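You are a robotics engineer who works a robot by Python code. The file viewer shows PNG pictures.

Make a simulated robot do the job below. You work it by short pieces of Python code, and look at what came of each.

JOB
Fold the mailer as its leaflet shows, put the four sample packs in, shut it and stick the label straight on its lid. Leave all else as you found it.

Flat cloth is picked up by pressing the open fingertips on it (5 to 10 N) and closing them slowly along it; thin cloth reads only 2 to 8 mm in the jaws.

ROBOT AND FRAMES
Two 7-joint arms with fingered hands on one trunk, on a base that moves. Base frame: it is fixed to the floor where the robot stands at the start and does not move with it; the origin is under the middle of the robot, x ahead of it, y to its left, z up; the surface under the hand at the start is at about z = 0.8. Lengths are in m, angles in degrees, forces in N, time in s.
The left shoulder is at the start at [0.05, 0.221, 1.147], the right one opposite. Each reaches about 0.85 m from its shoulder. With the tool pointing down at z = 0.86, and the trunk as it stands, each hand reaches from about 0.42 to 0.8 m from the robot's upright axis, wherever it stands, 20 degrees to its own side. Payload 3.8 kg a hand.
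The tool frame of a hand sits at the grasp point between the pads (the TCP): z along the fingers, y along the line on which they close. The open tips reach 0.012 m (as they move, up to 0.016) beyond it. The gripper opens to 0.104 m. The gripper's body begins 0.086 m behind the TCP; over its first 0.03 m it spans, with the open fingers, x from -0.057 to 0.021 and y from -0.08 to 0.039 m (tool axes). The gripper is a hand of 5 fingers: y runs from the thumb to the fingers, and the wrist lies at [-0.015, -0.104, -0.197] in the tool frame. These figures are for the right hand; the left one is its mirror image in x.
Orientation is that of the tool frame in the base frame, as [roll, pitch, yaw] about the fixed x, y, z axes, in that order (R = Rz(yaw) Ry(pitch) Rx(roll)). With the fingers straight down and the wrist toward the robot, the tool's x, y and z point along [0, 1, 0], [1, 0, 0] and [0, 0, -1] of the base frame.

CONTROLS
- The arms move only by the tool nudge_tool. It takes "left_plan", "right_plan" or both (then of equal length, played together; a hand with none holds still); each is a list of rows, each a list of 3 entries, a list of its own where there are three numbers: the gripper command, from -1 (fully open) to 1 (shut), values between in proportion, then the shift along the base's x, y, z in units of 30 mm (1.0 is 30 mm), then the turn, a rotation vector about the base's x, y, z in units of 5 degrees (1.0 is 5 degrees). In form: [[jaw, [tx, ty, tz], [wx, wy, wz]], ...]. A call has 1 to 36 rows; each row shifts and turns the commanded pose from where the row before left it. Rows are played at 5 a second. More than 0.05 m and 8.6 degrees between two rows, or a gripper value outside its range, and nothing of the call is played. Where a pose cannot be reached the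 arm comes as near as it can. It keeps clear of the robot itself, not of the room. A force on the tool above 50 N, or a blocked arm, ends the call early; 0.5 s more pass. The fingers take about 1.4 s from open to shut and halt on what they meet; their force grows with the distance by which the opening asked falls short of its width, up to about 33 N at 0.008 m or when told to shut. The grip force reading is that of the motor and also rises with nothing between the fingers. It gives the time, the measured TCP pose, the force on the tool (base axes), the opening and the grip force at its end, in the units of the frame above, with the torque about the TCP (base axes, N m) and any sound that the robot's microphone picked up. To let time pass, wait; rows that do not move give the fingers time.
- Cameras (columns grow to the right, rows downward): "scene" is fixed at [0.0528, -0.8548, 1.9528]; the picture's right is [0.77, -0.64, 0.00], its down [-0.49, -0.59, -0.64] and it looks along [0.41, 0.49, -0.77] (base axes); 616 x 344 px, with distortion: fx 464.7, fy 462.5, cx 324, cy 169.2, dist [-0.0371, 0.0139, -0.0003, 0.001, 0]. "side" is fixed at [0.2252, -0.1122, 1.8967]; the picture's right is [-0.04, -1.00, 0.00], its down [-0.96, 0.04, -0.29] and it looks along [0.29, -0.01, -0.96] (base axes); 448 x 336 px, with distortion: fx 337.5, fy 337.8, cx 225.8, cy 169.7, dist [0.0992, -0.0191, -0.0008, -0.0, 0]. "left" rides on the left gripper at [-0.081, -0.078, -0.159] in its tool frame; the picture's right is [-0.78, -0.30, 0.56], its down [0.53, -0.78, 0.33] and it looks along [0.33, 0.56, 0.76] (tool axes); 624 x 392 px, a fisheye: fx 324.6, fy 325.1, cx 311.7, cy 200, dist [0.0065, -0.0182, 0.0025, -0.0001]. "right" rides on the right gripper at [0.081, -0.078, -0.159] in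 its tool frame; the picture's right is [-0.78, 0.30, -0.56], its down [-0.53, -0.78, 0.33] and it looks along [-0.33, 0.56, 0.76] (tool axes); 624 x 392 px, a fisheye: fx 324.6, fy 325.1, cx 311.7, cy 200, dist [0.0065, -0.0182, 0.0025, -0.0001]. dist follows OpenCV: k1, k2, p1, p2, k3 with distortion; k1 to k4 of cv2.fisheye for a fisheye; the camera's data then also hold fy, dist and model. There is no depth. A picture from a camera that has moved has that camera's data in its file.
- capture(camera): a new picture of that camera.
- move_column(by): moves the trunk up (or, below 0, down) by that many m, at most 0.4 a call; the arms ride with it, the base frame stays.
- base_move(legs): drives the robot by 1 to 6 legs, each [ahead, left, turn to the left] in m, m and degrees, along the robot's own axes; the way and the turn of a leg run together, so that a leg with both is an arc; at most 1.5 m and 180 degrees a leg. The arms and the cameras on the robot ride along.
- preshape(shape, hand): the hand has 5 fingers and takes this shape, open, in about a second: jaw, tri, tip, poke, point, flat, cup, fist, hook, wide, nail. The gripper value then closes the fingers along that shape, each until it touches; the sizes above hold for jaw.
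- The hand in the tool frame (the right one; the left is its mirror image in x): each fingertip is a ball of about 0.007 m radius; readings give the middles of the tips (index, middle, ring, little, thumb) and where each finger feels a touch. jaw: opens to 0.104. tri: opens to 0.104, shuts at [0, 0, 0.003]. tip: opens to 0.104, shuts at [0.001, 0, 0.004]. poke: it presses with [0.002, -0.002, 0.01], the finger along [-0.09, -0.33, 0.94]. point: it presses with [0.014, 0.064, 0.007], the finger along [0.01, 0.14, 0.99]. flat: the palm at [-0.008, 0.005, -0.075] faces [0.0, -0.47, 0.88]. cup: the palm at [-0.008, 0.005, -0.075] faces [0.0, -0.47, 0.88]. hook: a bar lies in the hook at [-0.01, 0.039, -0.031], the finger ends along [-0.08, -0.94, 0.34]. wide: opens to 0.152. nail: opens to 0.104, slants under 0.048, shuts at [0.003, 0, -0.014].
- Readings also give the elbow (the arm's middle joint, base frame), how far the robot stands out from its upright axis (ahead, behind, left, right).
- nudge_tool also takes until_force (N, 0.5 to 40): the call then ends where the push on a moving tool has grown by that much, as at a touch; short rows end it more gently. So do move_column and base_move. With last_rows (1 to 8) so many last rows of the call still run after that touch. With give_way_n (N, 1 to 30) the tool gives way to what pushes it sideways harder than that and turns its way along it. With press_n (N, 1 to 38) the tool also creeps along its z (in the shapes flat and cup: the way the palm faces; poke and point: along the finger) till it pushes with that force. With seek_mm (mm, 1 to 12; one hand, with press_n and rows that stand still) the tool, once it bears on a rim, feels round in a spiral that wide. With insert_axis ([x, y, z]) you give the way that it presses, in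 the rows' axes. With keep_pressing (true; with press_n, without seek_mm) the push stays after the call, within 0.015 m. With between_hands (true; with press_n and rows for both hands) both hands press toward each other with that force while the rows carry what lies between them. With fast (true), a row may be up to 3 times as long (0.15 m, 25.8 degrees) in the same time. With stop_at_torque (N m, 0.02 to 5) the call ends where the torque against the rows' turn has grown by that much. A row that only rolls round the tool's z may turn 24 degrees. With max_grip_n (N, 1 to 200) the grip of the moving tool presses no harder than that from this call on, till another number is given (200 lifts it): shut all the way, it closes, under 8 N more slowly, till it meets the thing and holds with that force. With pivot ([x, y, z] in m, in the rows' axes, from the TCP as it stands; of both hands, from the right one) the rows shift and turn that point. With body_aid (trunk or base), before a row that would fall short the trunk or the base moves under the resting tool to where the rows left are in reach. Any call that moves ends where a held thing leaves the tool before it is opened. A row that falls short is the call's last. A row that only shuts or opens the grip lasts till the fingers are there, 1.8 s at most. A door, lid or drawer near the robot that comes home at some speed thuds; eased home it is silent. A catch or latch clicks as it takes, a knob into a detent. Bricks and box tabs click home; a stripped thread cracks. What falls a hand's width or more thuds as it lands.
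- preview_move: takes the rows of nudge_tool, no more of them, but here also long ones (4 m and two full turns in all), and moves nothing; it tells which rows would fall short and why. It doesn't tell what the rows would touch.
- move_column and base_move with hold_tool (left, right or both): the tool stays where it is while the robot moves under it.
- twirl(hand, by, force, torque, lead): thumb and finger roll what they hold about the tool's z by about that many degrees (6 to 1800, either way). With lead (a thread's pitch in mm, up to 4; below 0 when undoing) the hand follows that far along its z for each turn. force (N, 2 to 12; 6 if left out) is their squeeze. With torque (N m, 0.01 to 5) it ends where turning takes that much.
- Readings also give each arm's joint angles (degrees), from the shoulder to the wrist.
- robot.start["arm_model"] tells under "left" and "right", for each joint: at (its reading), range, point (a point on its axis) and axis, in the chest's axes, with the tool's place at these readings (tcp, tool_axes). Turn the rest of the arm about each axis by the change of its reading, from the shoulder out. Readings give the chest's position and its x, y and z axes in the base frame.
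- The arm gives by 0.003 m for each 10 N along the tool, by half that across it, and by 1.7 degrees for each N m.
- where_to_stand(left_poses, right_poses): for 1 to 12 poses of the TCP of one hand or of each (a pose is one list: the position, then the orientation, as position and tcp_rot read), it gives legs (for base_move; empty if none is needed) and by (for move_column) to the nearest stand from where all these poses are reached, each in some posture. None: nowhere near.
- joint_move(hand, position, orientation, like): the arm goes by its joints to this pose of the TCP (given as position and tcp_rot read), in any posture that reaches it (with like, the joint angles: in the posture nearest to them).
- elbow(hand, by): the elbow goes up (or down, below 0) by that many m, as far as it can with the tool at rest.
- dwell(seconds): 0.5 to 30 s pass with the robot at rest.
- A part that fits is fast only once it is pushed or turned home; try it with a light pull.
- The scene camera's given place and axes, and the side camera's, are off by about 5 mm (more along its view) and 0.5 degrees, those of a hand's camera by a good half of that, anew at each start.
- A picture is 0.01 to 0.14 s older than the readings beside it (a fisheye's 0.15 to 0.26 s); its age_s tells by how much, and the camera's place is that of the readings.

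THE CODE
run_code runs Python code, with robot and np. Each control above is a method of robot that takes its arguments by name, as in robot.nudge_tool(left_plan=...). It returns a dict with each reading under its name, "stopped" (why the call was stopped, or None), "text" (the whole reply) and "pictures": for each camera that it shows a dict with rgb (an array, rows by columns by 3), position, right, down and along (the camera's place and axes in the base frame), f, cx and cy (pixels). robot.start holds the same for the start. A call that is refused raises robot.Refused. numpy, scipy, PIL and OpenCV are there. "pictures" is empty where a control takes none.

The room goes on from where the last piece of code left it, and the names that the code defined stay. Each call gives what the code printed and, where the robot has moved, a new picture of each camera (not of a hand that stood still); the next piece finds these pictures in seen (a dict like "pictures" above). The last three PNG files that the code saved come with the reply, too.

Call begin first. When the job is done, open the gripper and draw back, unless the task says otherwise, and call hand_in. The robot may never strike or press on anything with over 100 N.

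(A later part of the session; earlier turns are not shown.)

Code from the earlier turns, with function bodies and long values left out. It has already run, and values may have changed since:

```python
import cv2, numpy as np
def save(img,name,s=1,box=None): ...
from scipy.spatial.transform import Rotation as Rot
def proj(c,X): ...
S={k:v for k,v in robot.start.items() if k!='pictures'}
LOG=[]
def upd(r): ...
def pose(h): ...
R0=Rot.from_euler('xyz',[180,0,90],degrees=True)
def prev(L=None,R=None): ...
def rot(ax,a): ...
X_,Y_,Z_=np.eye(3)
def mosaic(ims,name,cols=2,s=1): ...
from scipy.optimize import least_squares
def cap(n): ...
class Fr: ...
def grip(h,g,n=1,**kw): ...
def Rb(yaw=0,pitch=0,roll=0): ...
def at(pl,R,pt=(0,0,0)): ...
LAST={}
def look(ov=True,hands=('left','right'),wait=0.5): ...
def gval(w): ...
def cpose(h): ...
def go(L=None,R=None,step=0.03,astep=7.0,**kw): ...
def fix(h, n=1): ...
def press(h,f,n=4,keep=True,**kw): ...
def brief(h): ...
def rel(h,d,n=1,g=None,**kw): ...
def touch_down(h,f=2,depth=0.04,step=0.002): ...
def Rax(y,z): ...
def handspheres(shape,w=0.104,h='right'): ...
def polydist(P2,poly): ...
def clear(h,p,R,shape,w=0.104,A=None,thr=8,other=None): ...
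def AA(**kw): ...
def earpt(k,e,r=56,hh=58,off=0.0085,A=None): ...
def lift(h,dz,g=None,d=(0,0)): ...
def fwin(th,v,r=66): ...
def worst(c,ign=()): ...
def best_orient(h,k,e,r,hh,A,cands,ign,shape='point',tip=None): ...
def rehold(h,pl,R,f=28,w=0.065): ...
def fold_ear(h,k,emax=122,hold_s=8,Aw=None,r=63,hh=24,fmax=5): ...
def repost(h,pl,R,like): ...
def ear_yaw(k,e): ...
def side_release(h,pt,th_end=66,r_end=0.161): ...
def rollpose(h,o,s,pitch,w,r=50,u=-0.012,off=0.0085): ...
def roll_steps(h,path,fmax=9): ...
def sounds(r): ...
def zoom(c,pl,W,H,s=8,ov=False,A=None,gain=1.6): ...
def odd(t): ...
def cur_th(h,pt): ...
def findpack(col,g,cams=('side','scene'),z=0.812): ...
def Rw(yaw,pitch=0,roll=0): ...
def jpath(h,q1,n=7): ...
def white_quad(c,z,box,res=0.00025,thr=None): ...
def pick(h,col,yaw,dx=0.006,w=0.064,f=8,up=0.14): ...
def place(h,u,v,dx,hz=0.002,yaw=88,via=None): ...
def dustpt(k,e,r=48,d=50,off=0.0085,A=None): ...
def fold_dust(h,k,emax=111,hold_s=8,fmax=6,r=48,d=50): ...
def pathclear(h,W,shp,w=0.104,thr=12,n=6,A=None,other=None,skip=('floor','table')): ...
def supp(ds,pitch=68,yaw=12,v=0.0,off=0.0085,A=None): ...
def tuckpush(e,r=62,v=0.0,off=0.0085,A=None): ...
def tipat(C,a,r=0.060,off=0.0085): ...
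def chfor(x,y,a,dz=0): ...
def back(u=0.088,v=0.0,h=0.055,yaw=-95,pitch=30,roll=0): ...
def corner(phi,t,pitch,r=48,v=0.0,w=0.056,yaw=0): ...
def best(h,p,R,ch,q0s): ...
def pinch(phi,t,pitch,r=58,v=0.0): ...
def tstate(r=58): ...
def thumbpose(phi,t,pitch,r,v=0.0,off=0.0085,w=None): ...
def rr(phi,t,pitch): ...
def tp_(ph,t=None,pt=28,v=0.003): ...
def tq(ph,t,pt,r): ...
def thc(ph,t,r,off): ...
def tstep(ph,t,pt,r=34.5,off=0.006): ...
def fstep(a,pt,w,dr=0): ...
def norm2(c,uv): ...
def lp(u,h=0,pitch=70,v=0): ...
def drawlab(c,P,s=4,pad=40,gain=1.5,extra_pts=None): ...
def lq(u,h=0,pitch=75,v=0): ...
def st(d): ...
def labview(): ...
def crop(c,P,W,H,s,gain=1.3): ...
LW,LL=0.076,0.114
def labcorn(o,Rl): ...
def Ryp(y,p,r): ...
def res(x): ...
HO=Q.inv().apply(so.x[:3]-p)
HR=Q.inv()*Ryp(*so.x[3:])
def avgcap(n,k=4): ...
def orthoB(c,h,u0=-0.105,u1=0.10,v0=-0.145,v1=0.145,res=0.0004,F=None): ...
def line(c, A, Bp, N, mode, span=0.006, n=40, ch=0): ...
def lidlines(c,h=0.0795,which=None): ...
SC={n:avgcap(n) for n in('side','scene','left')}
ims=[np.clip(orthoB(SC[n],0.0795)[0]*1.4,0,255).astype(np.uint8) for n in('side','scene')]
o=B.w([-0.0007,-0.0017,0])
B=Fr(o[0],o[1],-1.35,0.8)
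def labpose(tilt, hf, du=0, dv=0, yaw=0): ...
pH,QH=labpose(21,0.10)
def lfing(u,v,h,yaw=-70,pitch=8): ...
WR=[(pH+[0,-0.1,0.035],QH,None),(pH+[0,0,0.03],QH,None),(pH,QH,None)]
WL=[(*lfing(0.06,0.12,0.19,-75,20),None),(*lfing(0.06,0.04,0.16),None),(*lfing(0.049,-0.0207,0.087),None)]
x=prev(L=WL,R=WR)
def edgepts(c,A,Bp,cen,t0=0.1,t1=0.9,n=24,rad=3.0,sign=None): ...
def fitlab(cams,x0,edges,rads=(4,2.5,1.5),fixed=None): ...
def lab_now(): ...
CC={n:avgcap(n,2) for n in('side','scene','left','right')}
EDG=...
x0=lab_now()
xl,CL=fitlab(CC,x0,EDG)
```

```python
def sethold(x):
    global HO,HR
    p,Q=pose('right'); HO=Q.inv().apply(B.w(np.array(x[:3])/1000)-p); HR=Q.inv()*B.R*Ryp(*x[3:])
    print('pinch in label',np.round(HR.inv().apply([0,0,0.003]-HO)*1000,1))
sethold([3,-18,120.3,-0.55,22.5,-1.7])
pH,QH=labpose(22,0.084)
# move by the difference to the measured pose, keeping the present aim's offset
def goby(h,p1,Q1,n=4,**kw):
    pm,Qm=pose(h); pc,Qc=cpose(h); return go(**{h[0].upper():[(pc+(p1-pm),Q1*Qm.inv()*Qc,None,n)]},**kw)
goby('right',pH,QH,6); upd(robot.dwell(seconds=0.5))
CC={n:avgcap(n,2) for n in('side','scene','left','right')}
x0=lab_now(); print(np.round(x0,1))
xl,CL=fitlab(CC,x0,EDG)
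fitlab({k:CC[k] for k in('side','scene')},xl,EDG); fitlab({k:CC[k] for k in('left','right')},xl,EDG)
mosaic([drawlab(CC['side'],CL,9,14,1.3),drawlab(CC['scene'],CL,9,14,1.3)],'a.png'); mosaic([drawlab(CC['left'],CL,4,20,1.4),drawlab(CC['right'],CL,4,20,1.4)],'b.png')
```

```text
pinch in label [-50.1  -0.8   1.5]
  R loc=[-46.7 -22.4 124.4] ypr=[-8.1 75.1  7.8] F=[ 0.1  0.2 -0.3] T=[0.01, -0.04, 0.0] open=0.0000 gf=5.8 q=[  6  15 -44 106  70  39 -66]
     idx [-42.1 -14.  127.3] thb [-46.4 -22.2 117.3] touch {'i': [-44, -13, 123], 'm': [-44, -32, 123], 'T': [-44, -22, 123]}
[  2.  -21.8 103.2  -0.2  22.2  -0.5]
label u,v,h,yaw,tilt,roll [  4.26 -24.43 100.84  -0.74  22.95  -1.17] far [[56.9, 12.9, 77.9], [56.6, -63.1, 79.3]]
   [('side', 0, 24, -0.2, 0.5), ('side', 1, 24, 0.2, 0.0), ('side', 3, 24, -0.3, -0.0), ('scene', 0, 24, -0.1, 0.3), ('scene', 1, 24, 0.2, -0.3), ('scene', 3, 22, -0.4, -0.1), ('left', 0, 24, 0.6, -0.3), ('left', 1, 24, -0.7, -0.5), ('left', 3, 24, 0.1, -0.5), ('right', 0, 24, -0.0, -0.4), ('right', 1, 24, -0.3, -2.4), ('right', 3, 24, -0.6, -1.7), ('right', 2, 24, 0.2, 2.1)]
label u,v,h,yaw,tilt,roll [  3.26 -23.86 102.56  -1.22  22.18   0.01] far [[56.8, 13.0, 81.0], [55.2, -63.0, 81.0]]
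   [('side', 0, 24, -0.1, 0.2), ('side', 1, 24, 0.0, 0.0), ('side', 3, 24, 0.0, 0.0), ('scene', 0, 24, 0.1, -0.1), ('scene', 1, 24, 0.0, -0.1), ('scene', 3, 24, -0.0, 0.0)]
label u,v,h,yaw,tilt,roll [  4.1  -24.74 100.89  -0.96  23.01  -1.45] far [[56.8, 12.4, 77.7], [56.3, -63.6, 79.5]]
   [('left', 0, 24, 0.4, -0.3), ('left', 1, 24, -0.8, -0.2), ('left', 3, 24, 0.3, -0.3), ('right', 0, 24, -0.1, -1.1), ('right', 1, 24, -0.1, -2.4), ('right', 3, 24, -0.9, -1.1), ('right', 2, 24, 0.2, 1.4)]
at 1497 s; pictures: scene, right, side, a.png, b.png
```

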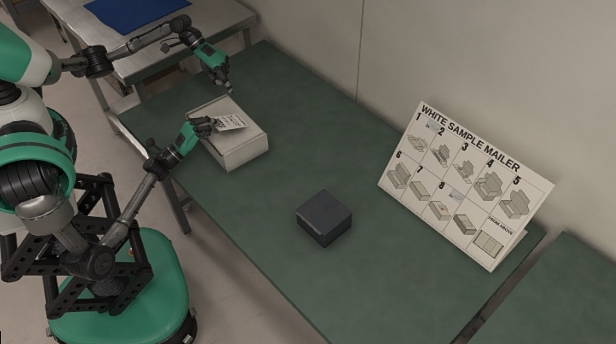

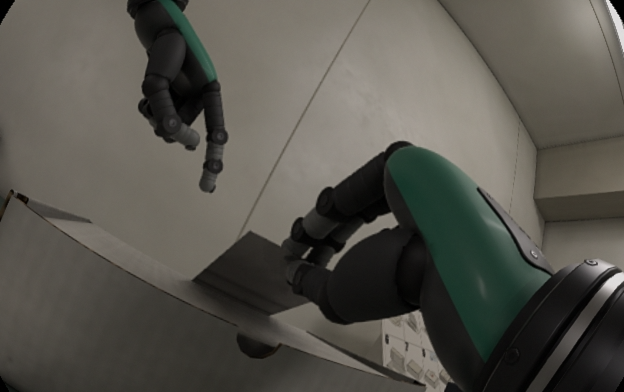

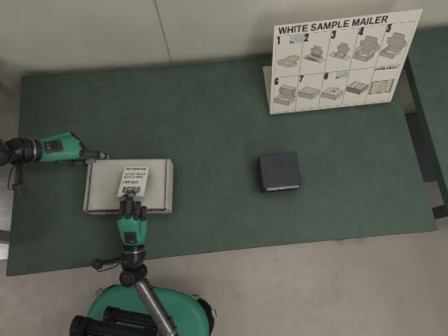

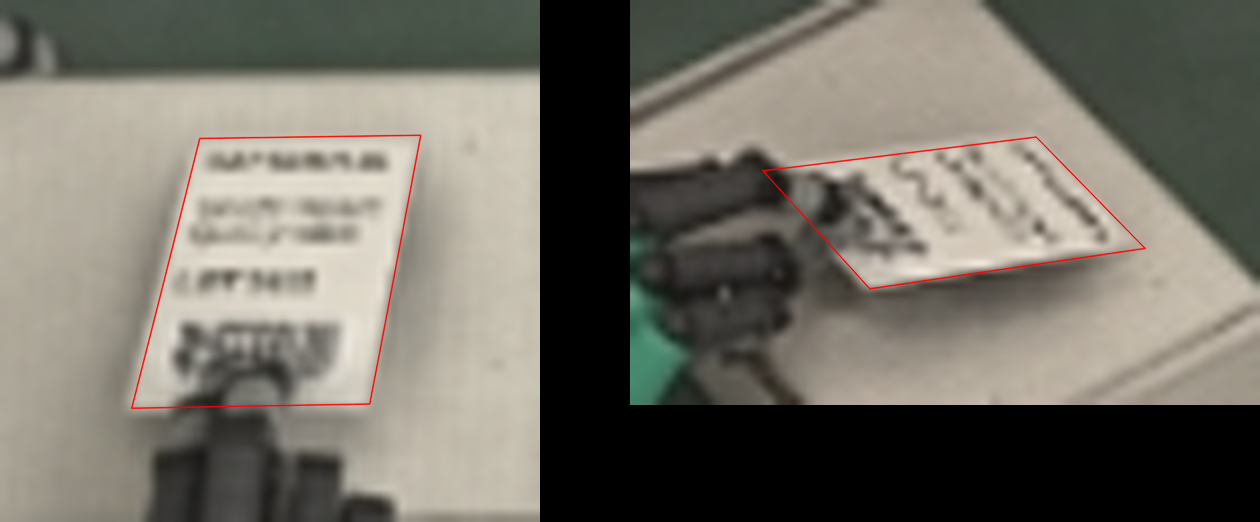

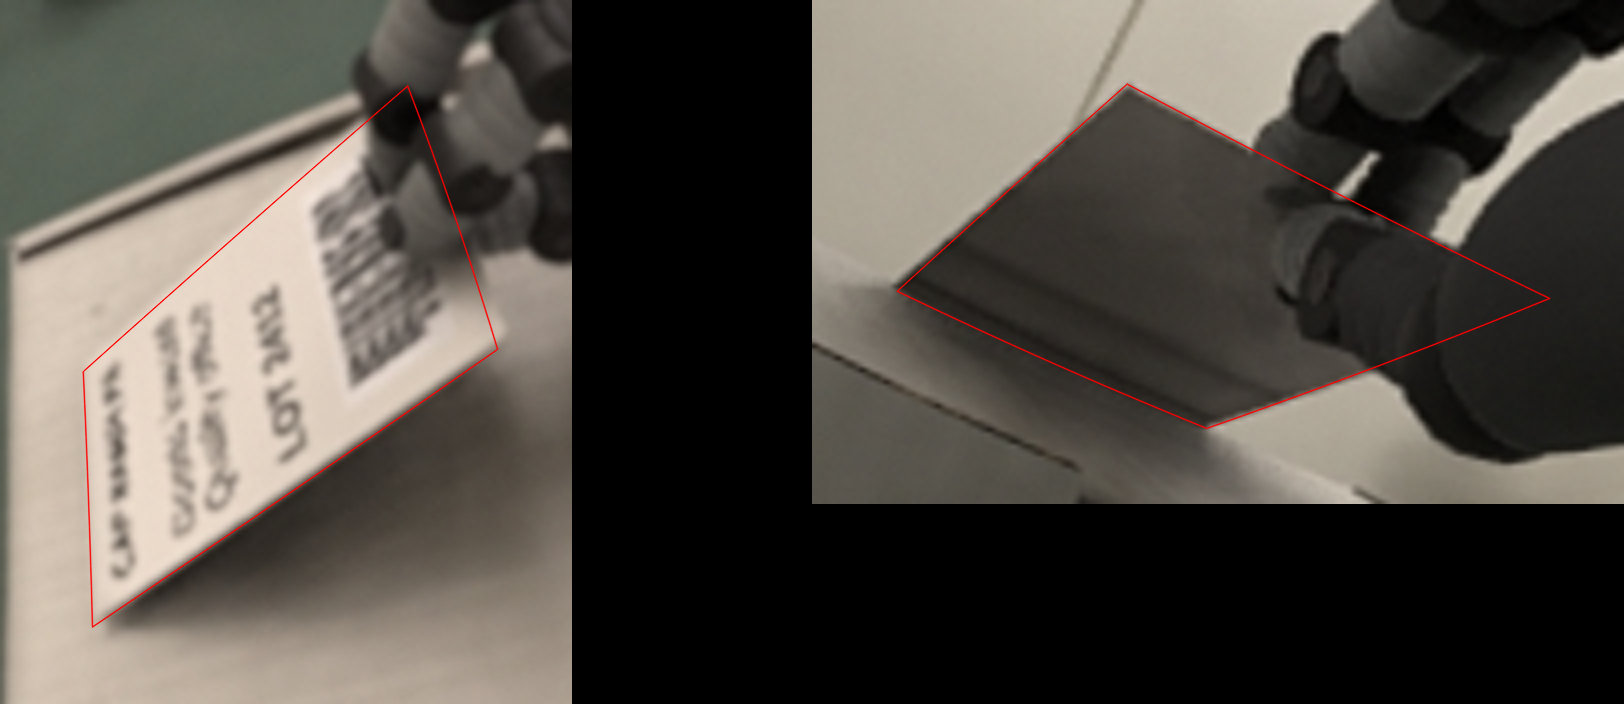

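```python
def adj(du=0,dv=0,dh=0,yaw=0,roll=0,n=2,cen=None):
    pc,Qc=cpose('right'); cen=B.w(xl[:3]/1000) if cen is None else cen; dR=rot(Z_,yaw)*Rot.from_rotvec(B.R.apply([np.radians(roll),0,0]))
    return go(R=[(cen+dR.apply(pc-cen)+B.R.apply(np.array([du,dv,dh])/1000),dR*Qc,None,n)],quiet=True)
def meas(x0=None,pic=True):
    global CC,xl,CL
    upd(robot.dwell(seconds=0.5)); CC={n:avgcap(n,2) for n in('side','scene','left','right')}
    x0=xl if x0 is None else x0
    xl,CL=fitlab(CC,x0,EDG)
    fitlab({k:CC[k] for k in('side','scene')},xl,EDG); fitlab({k:CC[k] for k in('left','right')},xl,EDG)
    if pic: mosaic([drawlab(CC['side'],CL,9,14,1.3),drawlab(CC['scene'],CL,9,14,1.3)],'a.png'); mosaic([drawlab(CC['left'],CL,4,20,1.4),drawlab(CC['right'],CL,4,20,1.4)],'b.png')
adj(dh=4); adj(du=-0.5,dv=2.8,yaw=0.9,roll=0.4)
meas(xl+[-0.5,2.8,4,0.9,0,0.4]); brief('right')
```

```text
label u,v,h,yaw,tilt,roll [  5.22 -22.71 106.06  -1.05  22.53  -0.98] far [[58.3, 14.3, 83.6], [57.4, -61.7, 84.8]]
   [('side', 0, 24, 0.3, 0.0), ('side', 1, 24, 0.3, -0.2), ('side', 3, 24, -0.3, -0.1), ('scene', 0, 24, 0.1, 0.2), ('scene', 1, 24, 0.2, -0.2), ('scene', 3, 24, -0.3, -0.2), ('left', 0, 24, 0.2, -0.1), ('left', 1, 24, -0.6, -0.5), ('left', 3, 24, 0.2, -0.1), ('right', 0, 24, -0.1, -0.6), ('right', 1, 24, -0.2, -1.4), ('right', 3, 24, -0.5, -1.2), ('right', 2, 24, 0.2, 1.2)]
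label u,v,h,yaw,tilt,roll [  3.41 -21.32 107.02  -1.05  21.77  -0.36] far [[56.9, 15.7, 85.7], [55.7, -60.3, 86.1]]
   [('side', 0, 24, 0.1, -0.1), ('side', 1, 24, 0.0, -0.1), ('side', 3, 24, -0.1, 0.1), ('scene', 0, 24, -0.1, 0.0), ('scene', 1, 24, -0.0, 0.2), ('scene', 3, 24, 0.0, 0.0)]
label u,v,h,yaw,tilt,roll [  5.34 -22.87 106.07  -1.05  22.58  -1.09] far [[58.4, 14.2, 83.5], [57.5, -61.8, 84.9]]
   [('left', 0, 24, 0.2, -0.2), ('left', 1, 24, -0.5, -0.6), ('left', 3, 24, 0.1, -0.2), ('right', 0, 24, -0.0, -0.8), ('right', 1, 24, -0.2, -2.0), ('right', 3, 24, -0.7, -1.1), ('right', 2, 24, 0.2, 0.8)]
  R loc=[-44.6 -21.3 128.4] ypr=[-9.2 75.2  9.4] F=[-0.5 -0.4  0. ] T=[0.01, -0.02, -0.02] open=0.0000 gf=5.8 q=[  7  15 -44 106  70  38 -66]
     idx [-40.  -12.8 131.4] thb [-44.2 -21.  121.3] touch {'i': [-41, -13, 127], 'm': [-42, -31, 128], 'T': [-42, -21, 127]}
at 1499 s; pictures: scene, right, side, a.png, b.png
```

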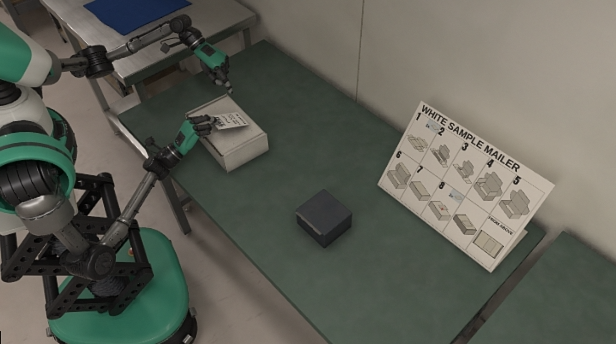

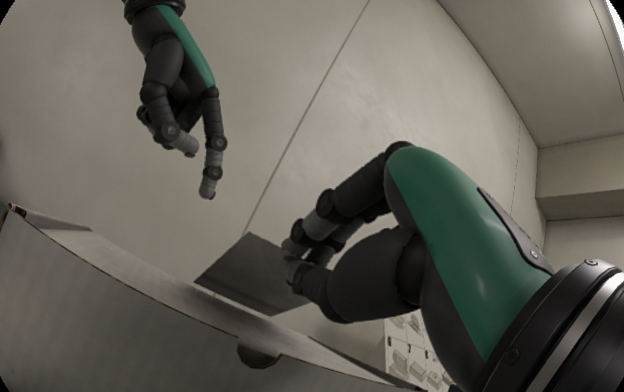

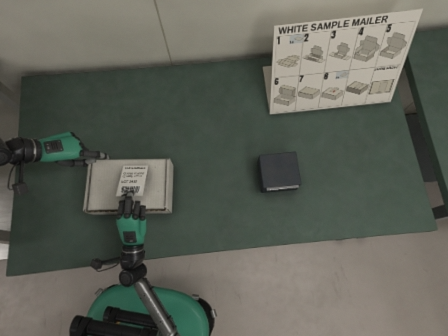

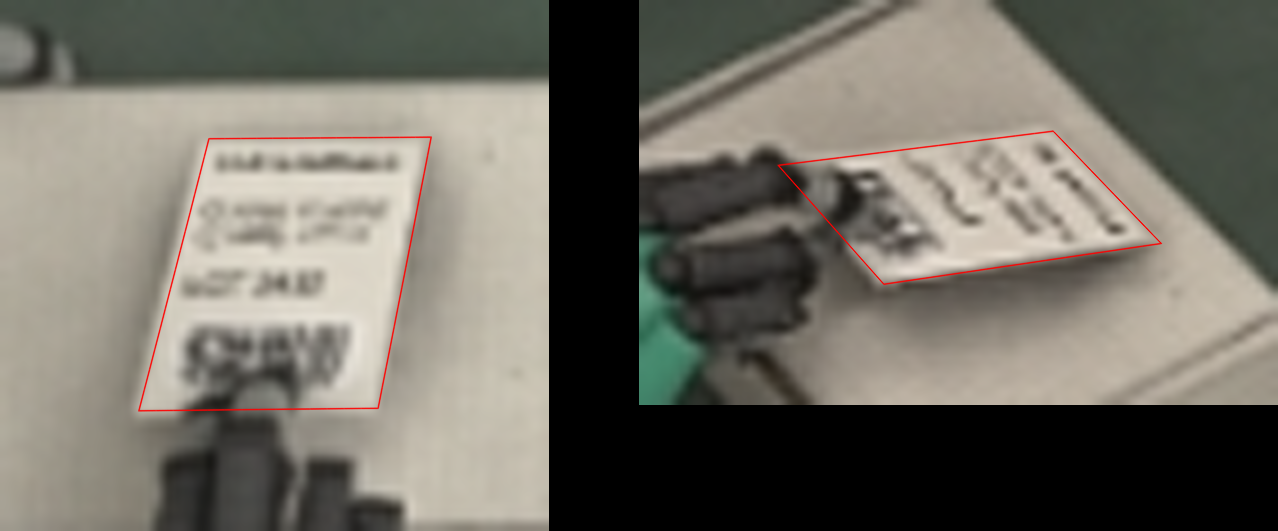

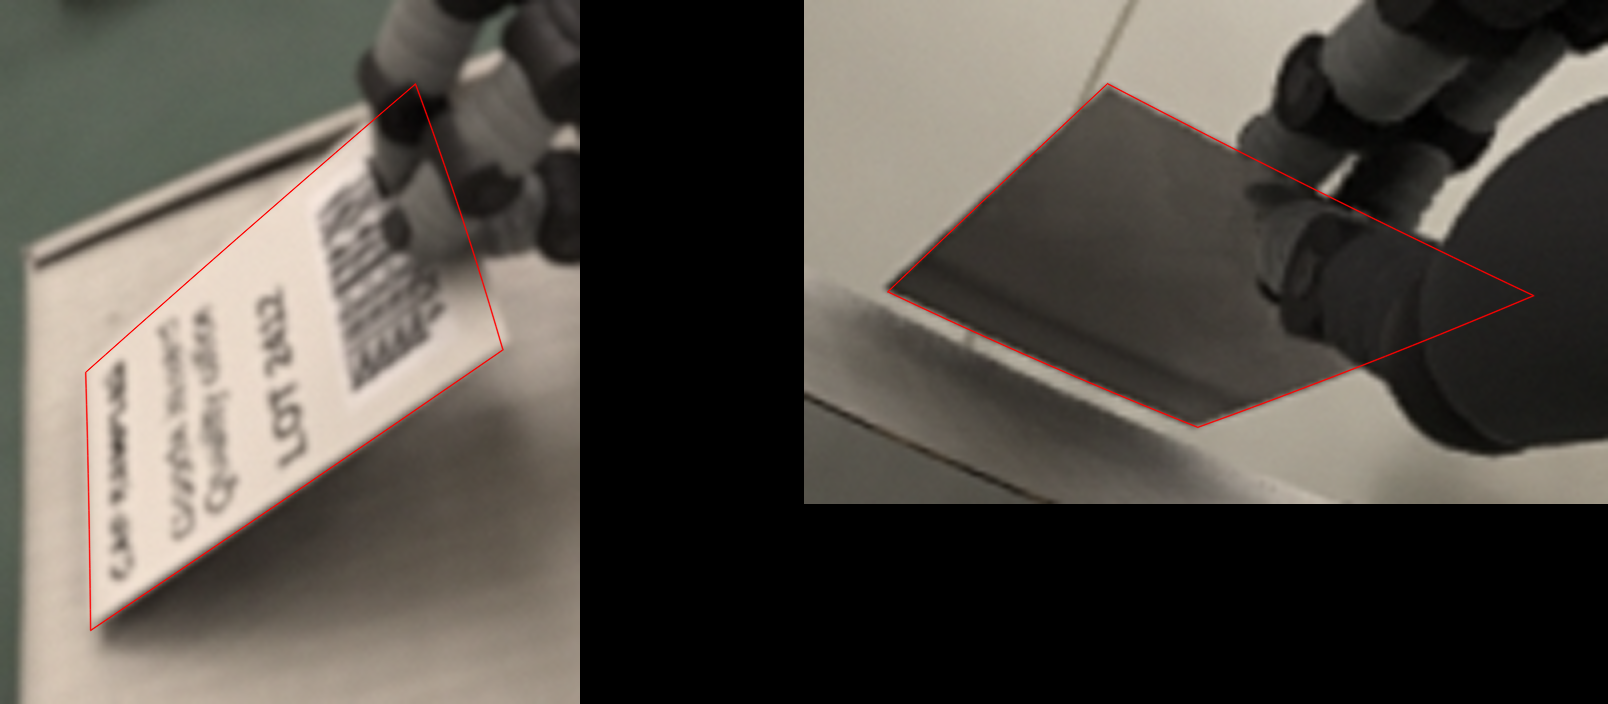

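```python
adj(du=-1.5,dv=0.5,yaw=1.1,n=2); adj(dh=-5.5,n=3)
for du,dh in[(-1.6,-4),(-1.3,-4),(-1.0,-4),(-0.8,-3.5)]: r=adj(du=du,dh=dh,n=1)
meas(np.array([0.5,-21.5,94,0,14.5,0])); brief('right')
```

```text
label u,v,h,yaw,tilt,roll [  1.36 -21.08  92.95   0.1   14.65  -0.78] far [[56.3, 17.0, 78.0], [56.7, -59.0, 79.0]]
   [('side', 0, 24, 0.3, -0.0), ('side', 1, 24, 0.3, -0.2), ('side', 3, 24, -0.3, -0.1), ('scene', 0, 24, 0.1, -0.1), ('scene', 1, 24, 0.2, -0.5), ('scene', 3, 23, -0.4, -0.2), ('left', 0, 24, 0.2, -0.1), ('left', 1, 24, -0.4, 0.8), ('left', 3, 24, 0.5, 0.8), ('right', 0, 24, -0.7, 1.1), ('right', 1, 24, -0.1, -2.9), ('right', 3, 24, -0.7, -1.8), ('right', 2, 24, 0.2, -1.3)]
label u,v,h,yaw,tilt,roll [ -1.02 -19.7   93.96   0.1   12.68   0.03] far [[54.5, 18.4, 81.5], [54.7, -57.6, 81.4]]
   [('side', 0, 24, 0.0, 0.1), ('side', 1, 24, 0.1, -0.1), ('side', 3, 24, -0.0, 0.2), ('scene', 0, 24, -0.1, -0.2), ('scene', 1, 24, -0.0, 0.0), ('scene', 3, 24, -0.0, 0.2)]
label u,v,h,yaw,tilt,roll [  1.54 -21.35  92.96  -0.21  14.82  -1.03] far [[56.6, 16.4, 77.7], [56.7, -59.5, 79.0]]
   [('left', 0, 24, 0.2, -0.3), ('left', 1, 24, -0.2, 0.9), ('left', 3, 24, 0.3, 0.6), ('right', 0, 24, -0.4, 1.0), ('right', 1, 23, 0.1, -3.2), ('right', 3, 24, -0.9, -1.7), ('right', 2, 24, 0.2, -0.7)]
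  R loc=[-51.5 -19.7 108.6] ypr=[-7.8 75.1  9.4] F=[ 0.1 -0.7 -0.3] T=[-0.01, -0.06, 0.02] open=0.0000 gf=6.5 q=[  7  17 -45 104  68  40 -61]
     idx [-47.2 -11.2 111.6] thb [-51.2 -19.4 101.5] touch {'i': [-48, -10, 107], 'm': [-47, -29, 107], 'T': [-50, -20, 107]}
at 1504 s; pictures: scene, right, side, a.png, b.png
```

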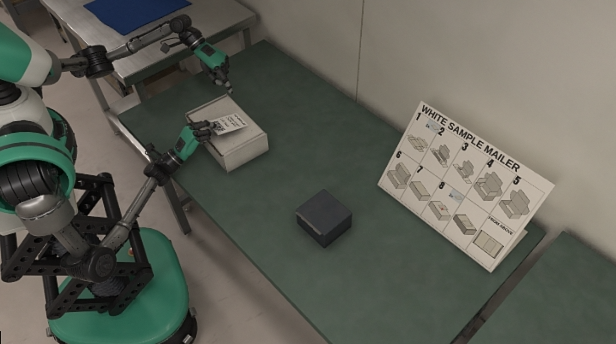

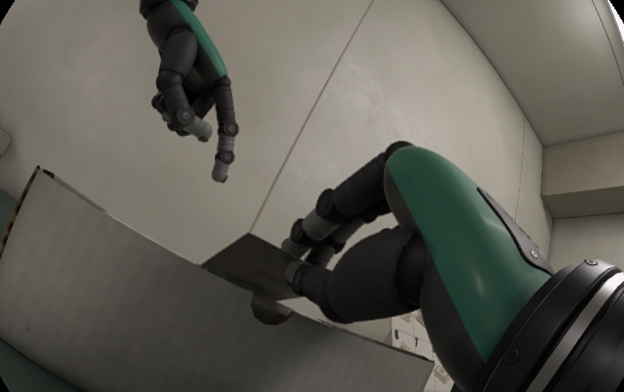

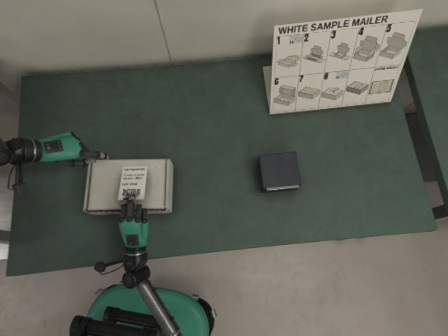

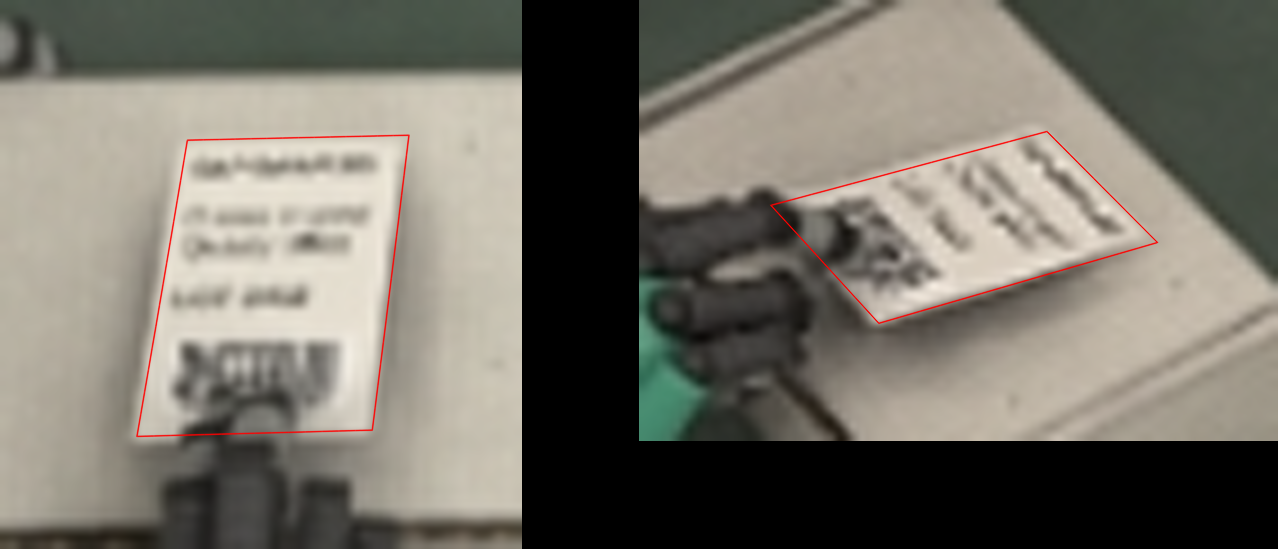

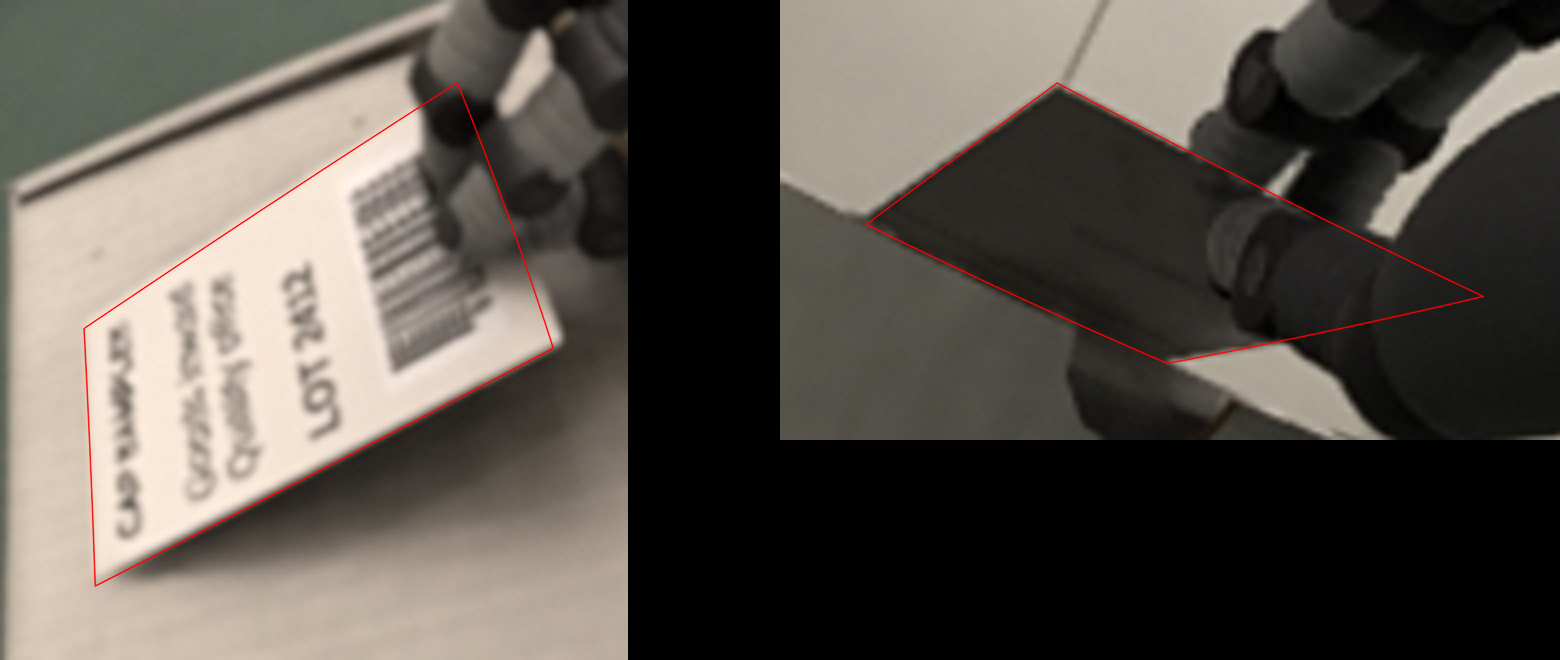

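```python
go(L=[(*lfing(0.049,-0.0205,0.125,-70,4),None),(*lfing(0.049,-0.0205,0.101,-70,4),None)],step=0.012,quiet=True); fix('left')
upd(robot.dwell(seconds=0.5)); brief('left')
for n in ('side','scene','left','right'): LAST[n]=cap(n)
p,Q=pose('left'); T_=[p+Q.apply(S['left_fingertips'][0])]; T_.append(T_[0]*[1,1,0]+[0,0,0.8815]); print(B.l(np.array(T_))*1000)
mosaic([drawlab(LAST['side'],CL,9,14,1.3,T_),drawlab(LAST['scene'],CL,9,14,1.3,T_)],'a.png'); save(drawlab(LAST['left'],CL,4,50,1.4,T_),'b.png')
```

```text
L loc=[39.9 42.8 97.2] ypr=[-69.9   4.   -0.1] F=[ 0.  -0.2 -1. ] T=[0.01, -0.02, -0.02] open=0.0961 gf=0.0 q=[ 53  28 -36  86  66 -73 -27]
     idx [ 47.4 -19.6 101.8] thb [ 33.7  10.2 126.1] touch {}
  L loc=[39.9 42.8 97.2] ypr=[-70.    4.   -0.1] F=[-1.   0.1  0.2] T=[0.0, -0.01, 0.01] open=0.0961 gf=0.1 q=[ 53  28 -36  86  66 -73 -27]
     idx [ 47.3 -19.6 101.8] thb [ 33.7  10.2 126.1] touch {}
[[ 47.3123 -19.6328 101.8074]
 [ 47.3123 -19.6328  81.5   ]]
at 1508 s; pictures: scene, left, side, a.png, b.png
```

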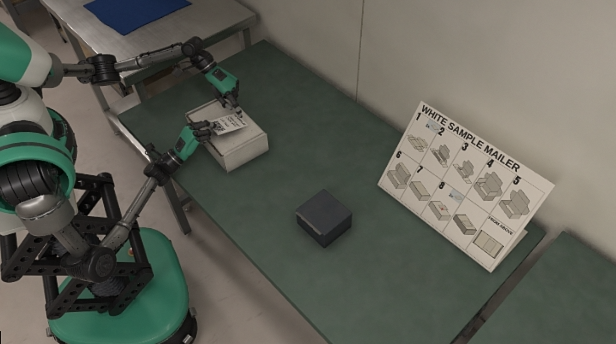

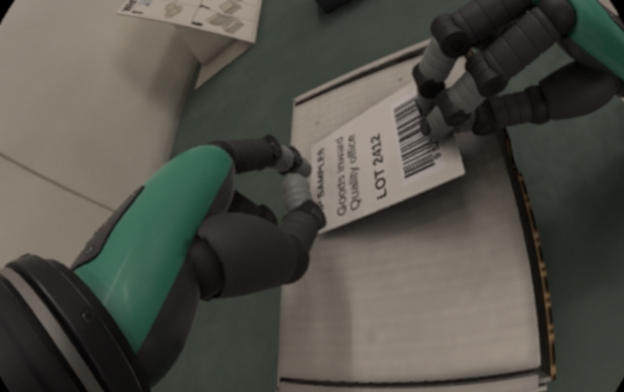

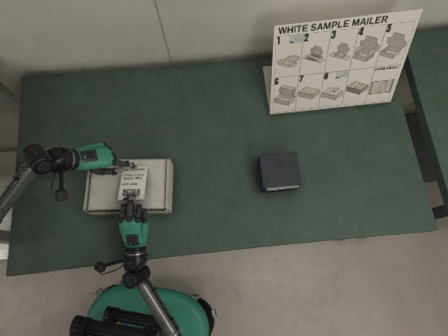

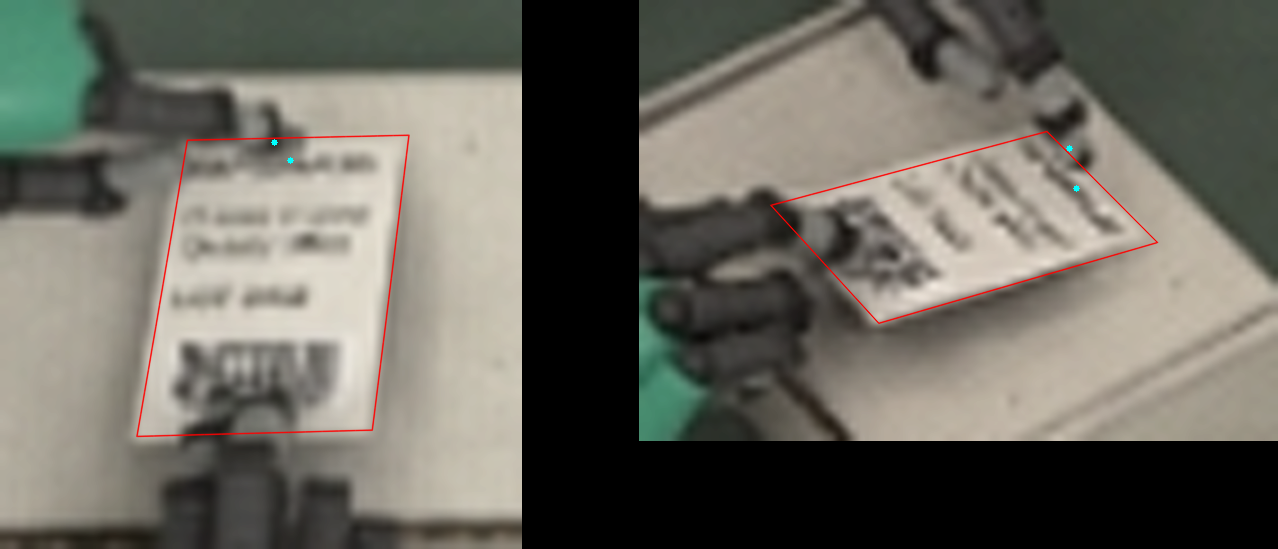

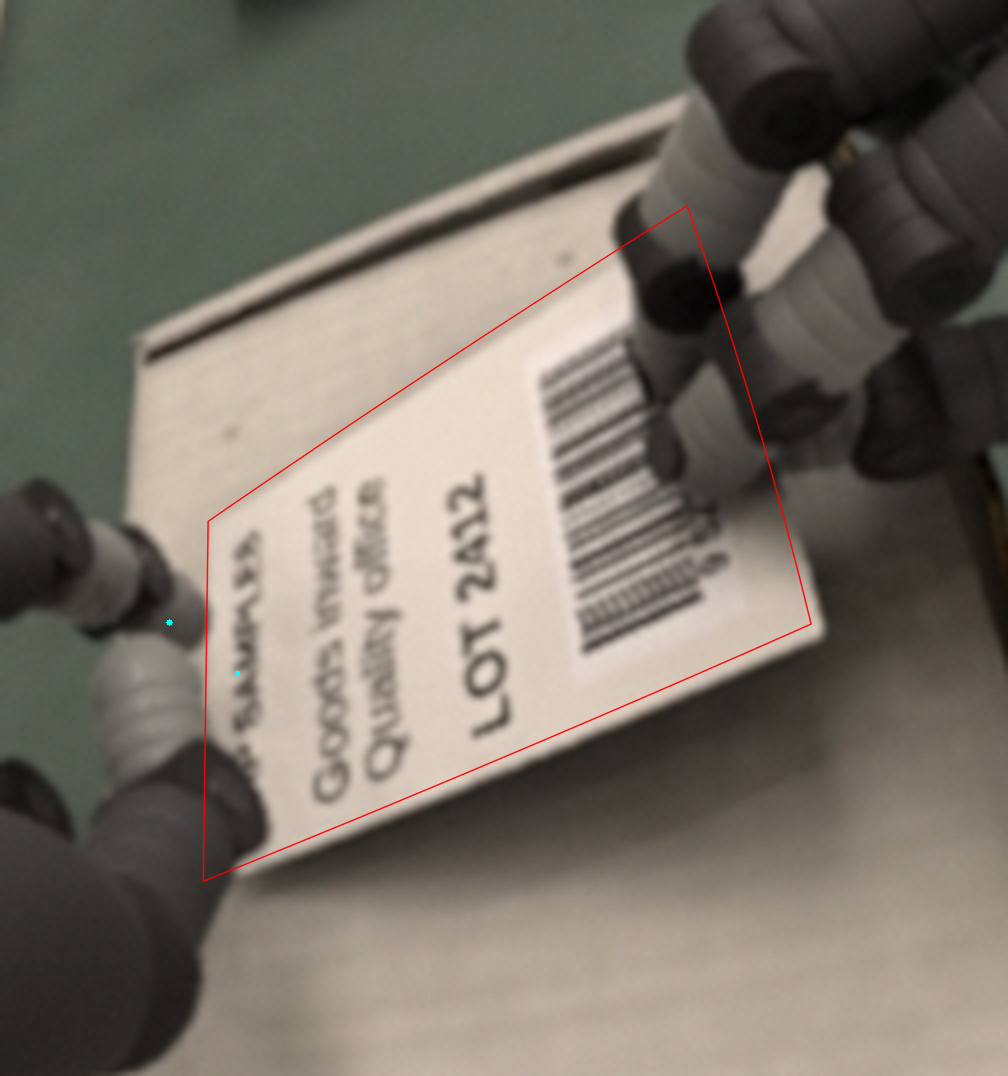

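```python
p,Q=cpose('left'); go(L=[(p-[0,0,0.009],None,None)],step=0.003,quiet=True)
r=touch_down('left',1.2,0.012,0.001); brief('left')
r=press('left',3,6)
EDG['left']=[(1,.1,.8),(3,.1,.8),(2,.75,.95)]; EDG['side']=[(1,.15,.9),(3,.1,.8),(0,.7,.95)]; EDG['scene']=[(1,.1,.9),(3,.3,.8),(0,.6,.95)]; EDG['right']=[(1,.1,.5),(3,.1,.9),(2,.75,.95)]
LL=0.116
meas(); brief('right')
```

```text
STOPPED stopped in row 6 (left hand): the force on the tool changed by as much as was asked; the c
  L loc=[38.2 42.3 84.4] ypr=[-69.9   4.3  -0.2] F=[0.5 0.1 0.8] T=[-0.1, 0.0, -0.02] open=0.0000 gf=0.1 q=[ 52  28 -36  85  66 -72 -28]
     idx [ 45.6 -20.1  89.4] thb [ 31.9   9.8 113.5] touch {'i': [45, -21, 84]}
  L loc=[38.6 41.4 82.9] ypr=[-69.9   4.4  -0.1] F=[0.1 1.  1.8] T=[-0.11, -0.03, 0.03] open=0.0960 gf=0.1 q=[ 52  28 -37  85  65 -71 -28]
     idx [ 47.3 -22.6  87.9] thb [ 32.3   8.9 112. ] touch {'i': [47, -23, 82]}
label u,v,h,yaw,tilt,roll [  0.34 -20.22  92.26   0.17  13.78  -0.45] far [[56.5, 17.9, 78.2], [56.9, -58.0, 78.7]]
   [('side', 1, 24, 0.3, -0.1), ('side', 3, 24, -0.3, 0.3), ('side', 0, 24, 0.3, 0.3), ('scene', 1, 24, 0.2, -0.3), ('scene', 3, 24, -0.4, -0.2), ('scene', 0, 23, 0.2, -0.4), ('left', 1, 24, -0.2, 0.3), ('left', 3, 22, -0.0, -0.7), ('left', 2, 21, 0.0, -4.2), ('right', 1, 24, -0.3, -1.8), ('right', 3, 24, -0.1, -1.1), ('right', 2, 20, 0.1, 5.2)]
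label u,v,h,yaw,tilt,roll [ -2.45 -19.56  93.95  -0.33  11.88  -0.04] far [[54.5, 18.1, 82.0], [54.1, -57.9, 82.0]]
   [('side', 1, 24, 0.0, -0.2), ('side', 3, 24, 0.0, 0.2), ('side', 0, 24, 0.1, -0.3), ('scene', 1, 24, -0.0, 0.2), ('scene', 3, 24, -0.0, -0.3), ('scene', 0, 22, -0.2, -1.0)]
label u,v,h,yaw,tilt,roll [  0.43 -20.29  92.19   0.33  13.78  -0.41] far [[56.5, 18.0, 78.1], [57.0, -58.0, 78.6]]
   [('left', 1, 24, -0.2, 0.2), ('left', 3, 22, -0.1, 0.1), ('left', 2, 20, 0.0, -2.3), ('right', 1, 24, -0.2, -1.6), ('right', 3, 24, -0.2, -0.8), ('right', 2, 20, -0.1, 7.2)]
  R loc=[-51.7 -19.7 108.6] ypr=[-7.8 75.1  9.4] F=[-0.9  0.3  0. ] T=[-0.01, -0.02, -0.01] open=0.0000 gf=6.3 q=[  7  17 -45 104  68  40 -61]
     idx [-47.4 -11.2 111.6] thb [-50.7 -18.8  99.4] touch {'i': [-49, -10, 106], 'm': [-49, -29, 106], 'T': [-50, -19, 105]}
at 1513 s; pictures: scene, left, side, a.png, b.png
```

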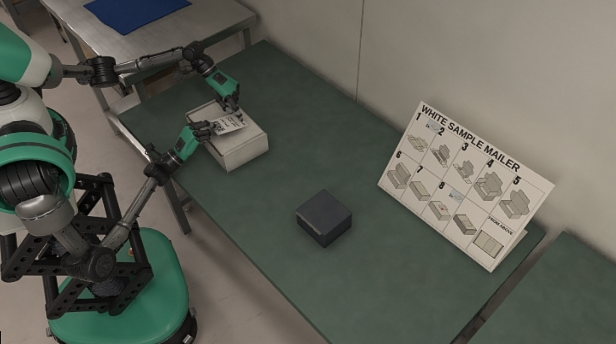

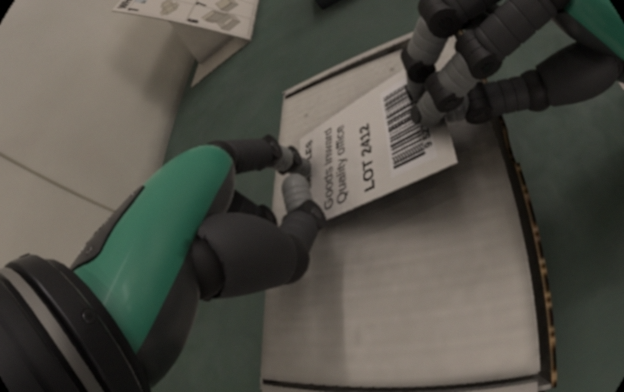

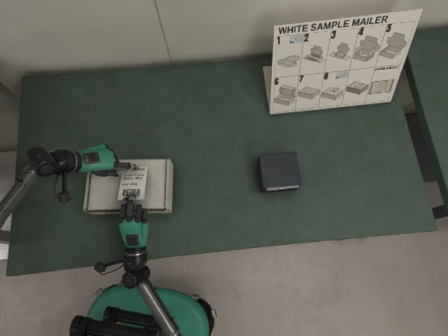

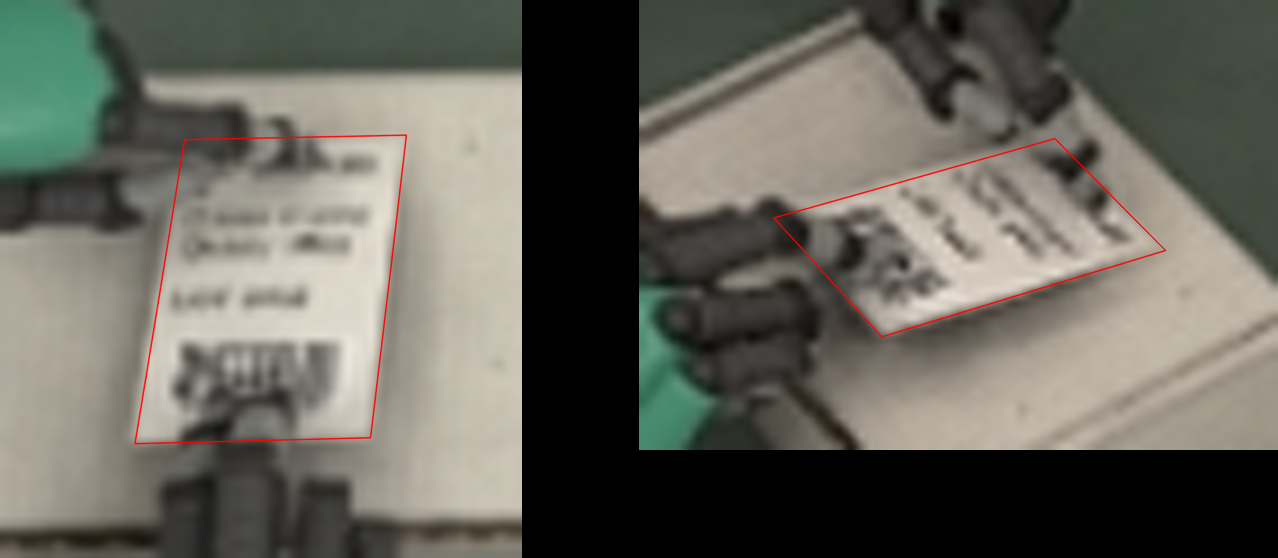

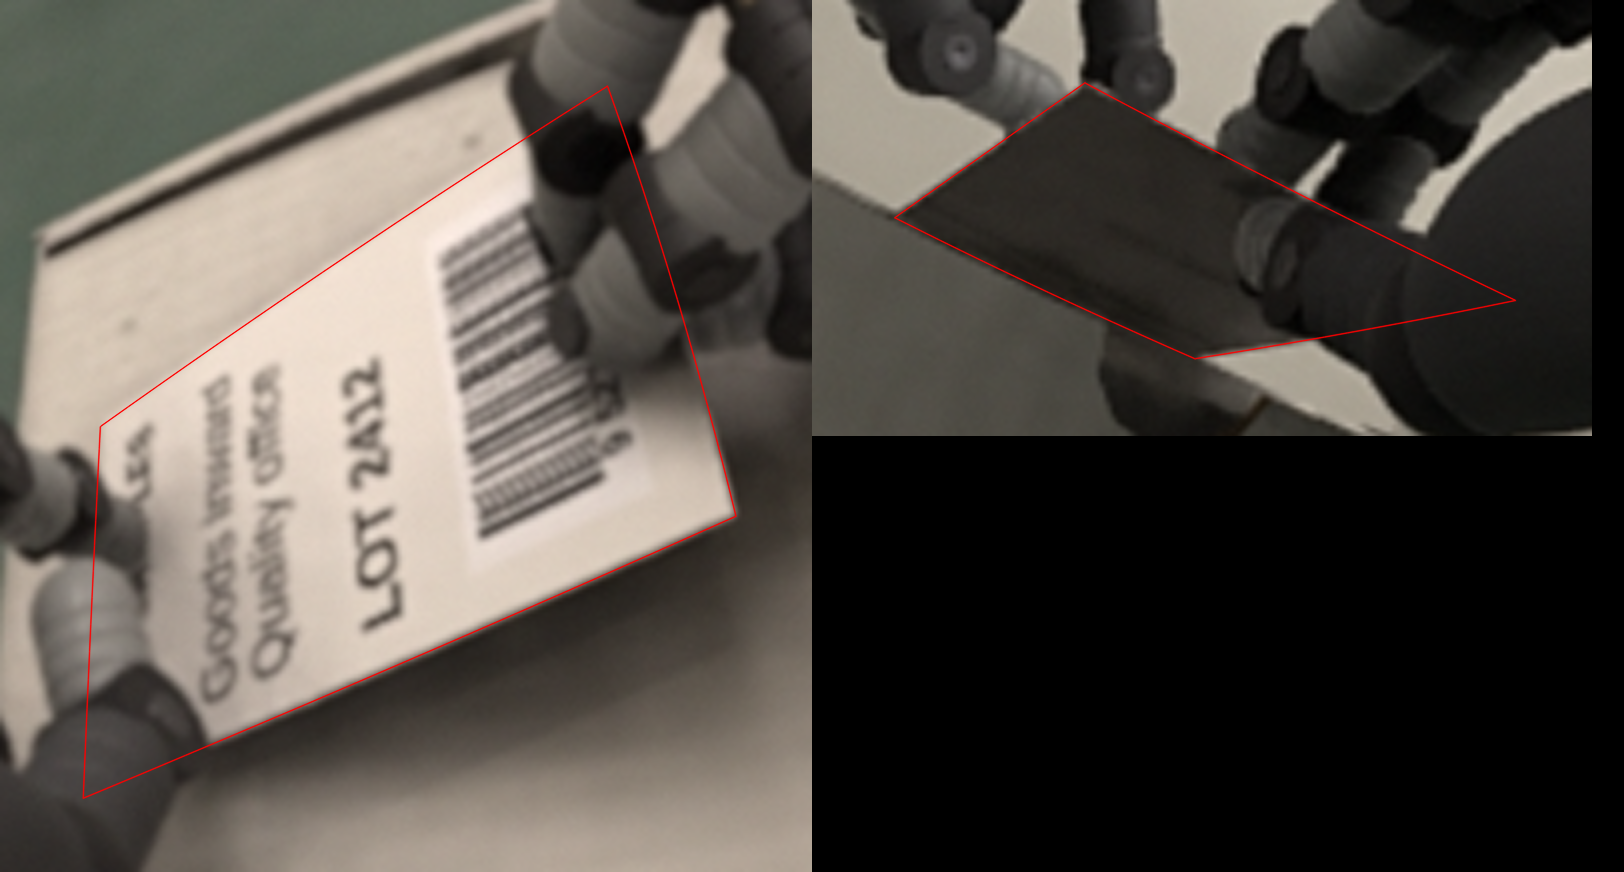

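```python
r=grip('right',gval(0.009),3); 
upd(robot.dwell(seconds=0.5)); brief('left')
for i in range(3):
    r=rel('right',[-0.007,0,-0.0007],n=4,quiet=True); print(r['stopped'],r.get('heard'),LOG[-1].get('right_touch'))
r=rel('right',[-0.02,0,0.008],n=3,quiet=True)
upd(robot.dwell(seconds=0.5)); brief('left'); brief('right')
CC={n:avgcap(n,2) for n in('side','scene','left','right')}
CT=labcorn(B.w([-0.0015,-0.0207,0.0785]),B.R*Ryp(0,-1.3,0))
mosaic([drawlab(CC['side'],CT,9,14,1.3),drawlab(CC['scene'],CT,9,14,1.3)],'a.png'); save(drawlab(CC['left'],CT,5,40,1.4),'b.png')
```

```text
R loc=[-51.6 -19.6 108.6] ypr=[-7.9 75.1  9.4] F=[-1.1 -0.2 -0.5] T=[-0.01, 0.0, -0.04] open=0.0064 gf=0.0 q=[  7  17 -45 104  68  40 -61]
     idx [-45.9 -10.  117.7] thb [-51.9 -18.8  94. ] touch {}
  L loc=[38.5 41.4 82.8] ypr=[-69.9   4.4  -0.1] F=[0.2 0.  2.1] T=[-0.17, -0.04, 0.05] open=0.0000 gf=0.0 q=[ 52  28 -37  85  65 -71 -28]
     idx [ 47.2 -22.6  87.8] thb [ 32.2   8.9 111.9] touch {'i': [45, -22, 82]}
None None None
None None None
None None None
  L loc=[38.2 40.2 80. ] ypr=[-70.    4.3  -0.1] F=[0.5 0.4 2.2] T=[-0.19, 0.03, 0.01] open=0.0001 gf=0.0 q=[ 51  28 -37  85  65 -71 -28]
     idx [ 46.3 -23.8  84.7] thb [ 31.9   7.7 109. ] touch {'i': [47, -24, 79]}
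  R loc=[-92.  -20.1 114.2] ypr=[-7.6 75.1  9.4] F=[0.4 1.  0.7] T=[0.03, 0.0, -0.01] open=0.0079 gf=0.1 q=[  1  20 -46 111  67  41 -63]
     idx [-85.7 -11.6 123.5] thb [-91.6 -19.4 101.2] touch {}
at 1520 s; pictures: scene, right, left, side, a.png, b.png
```

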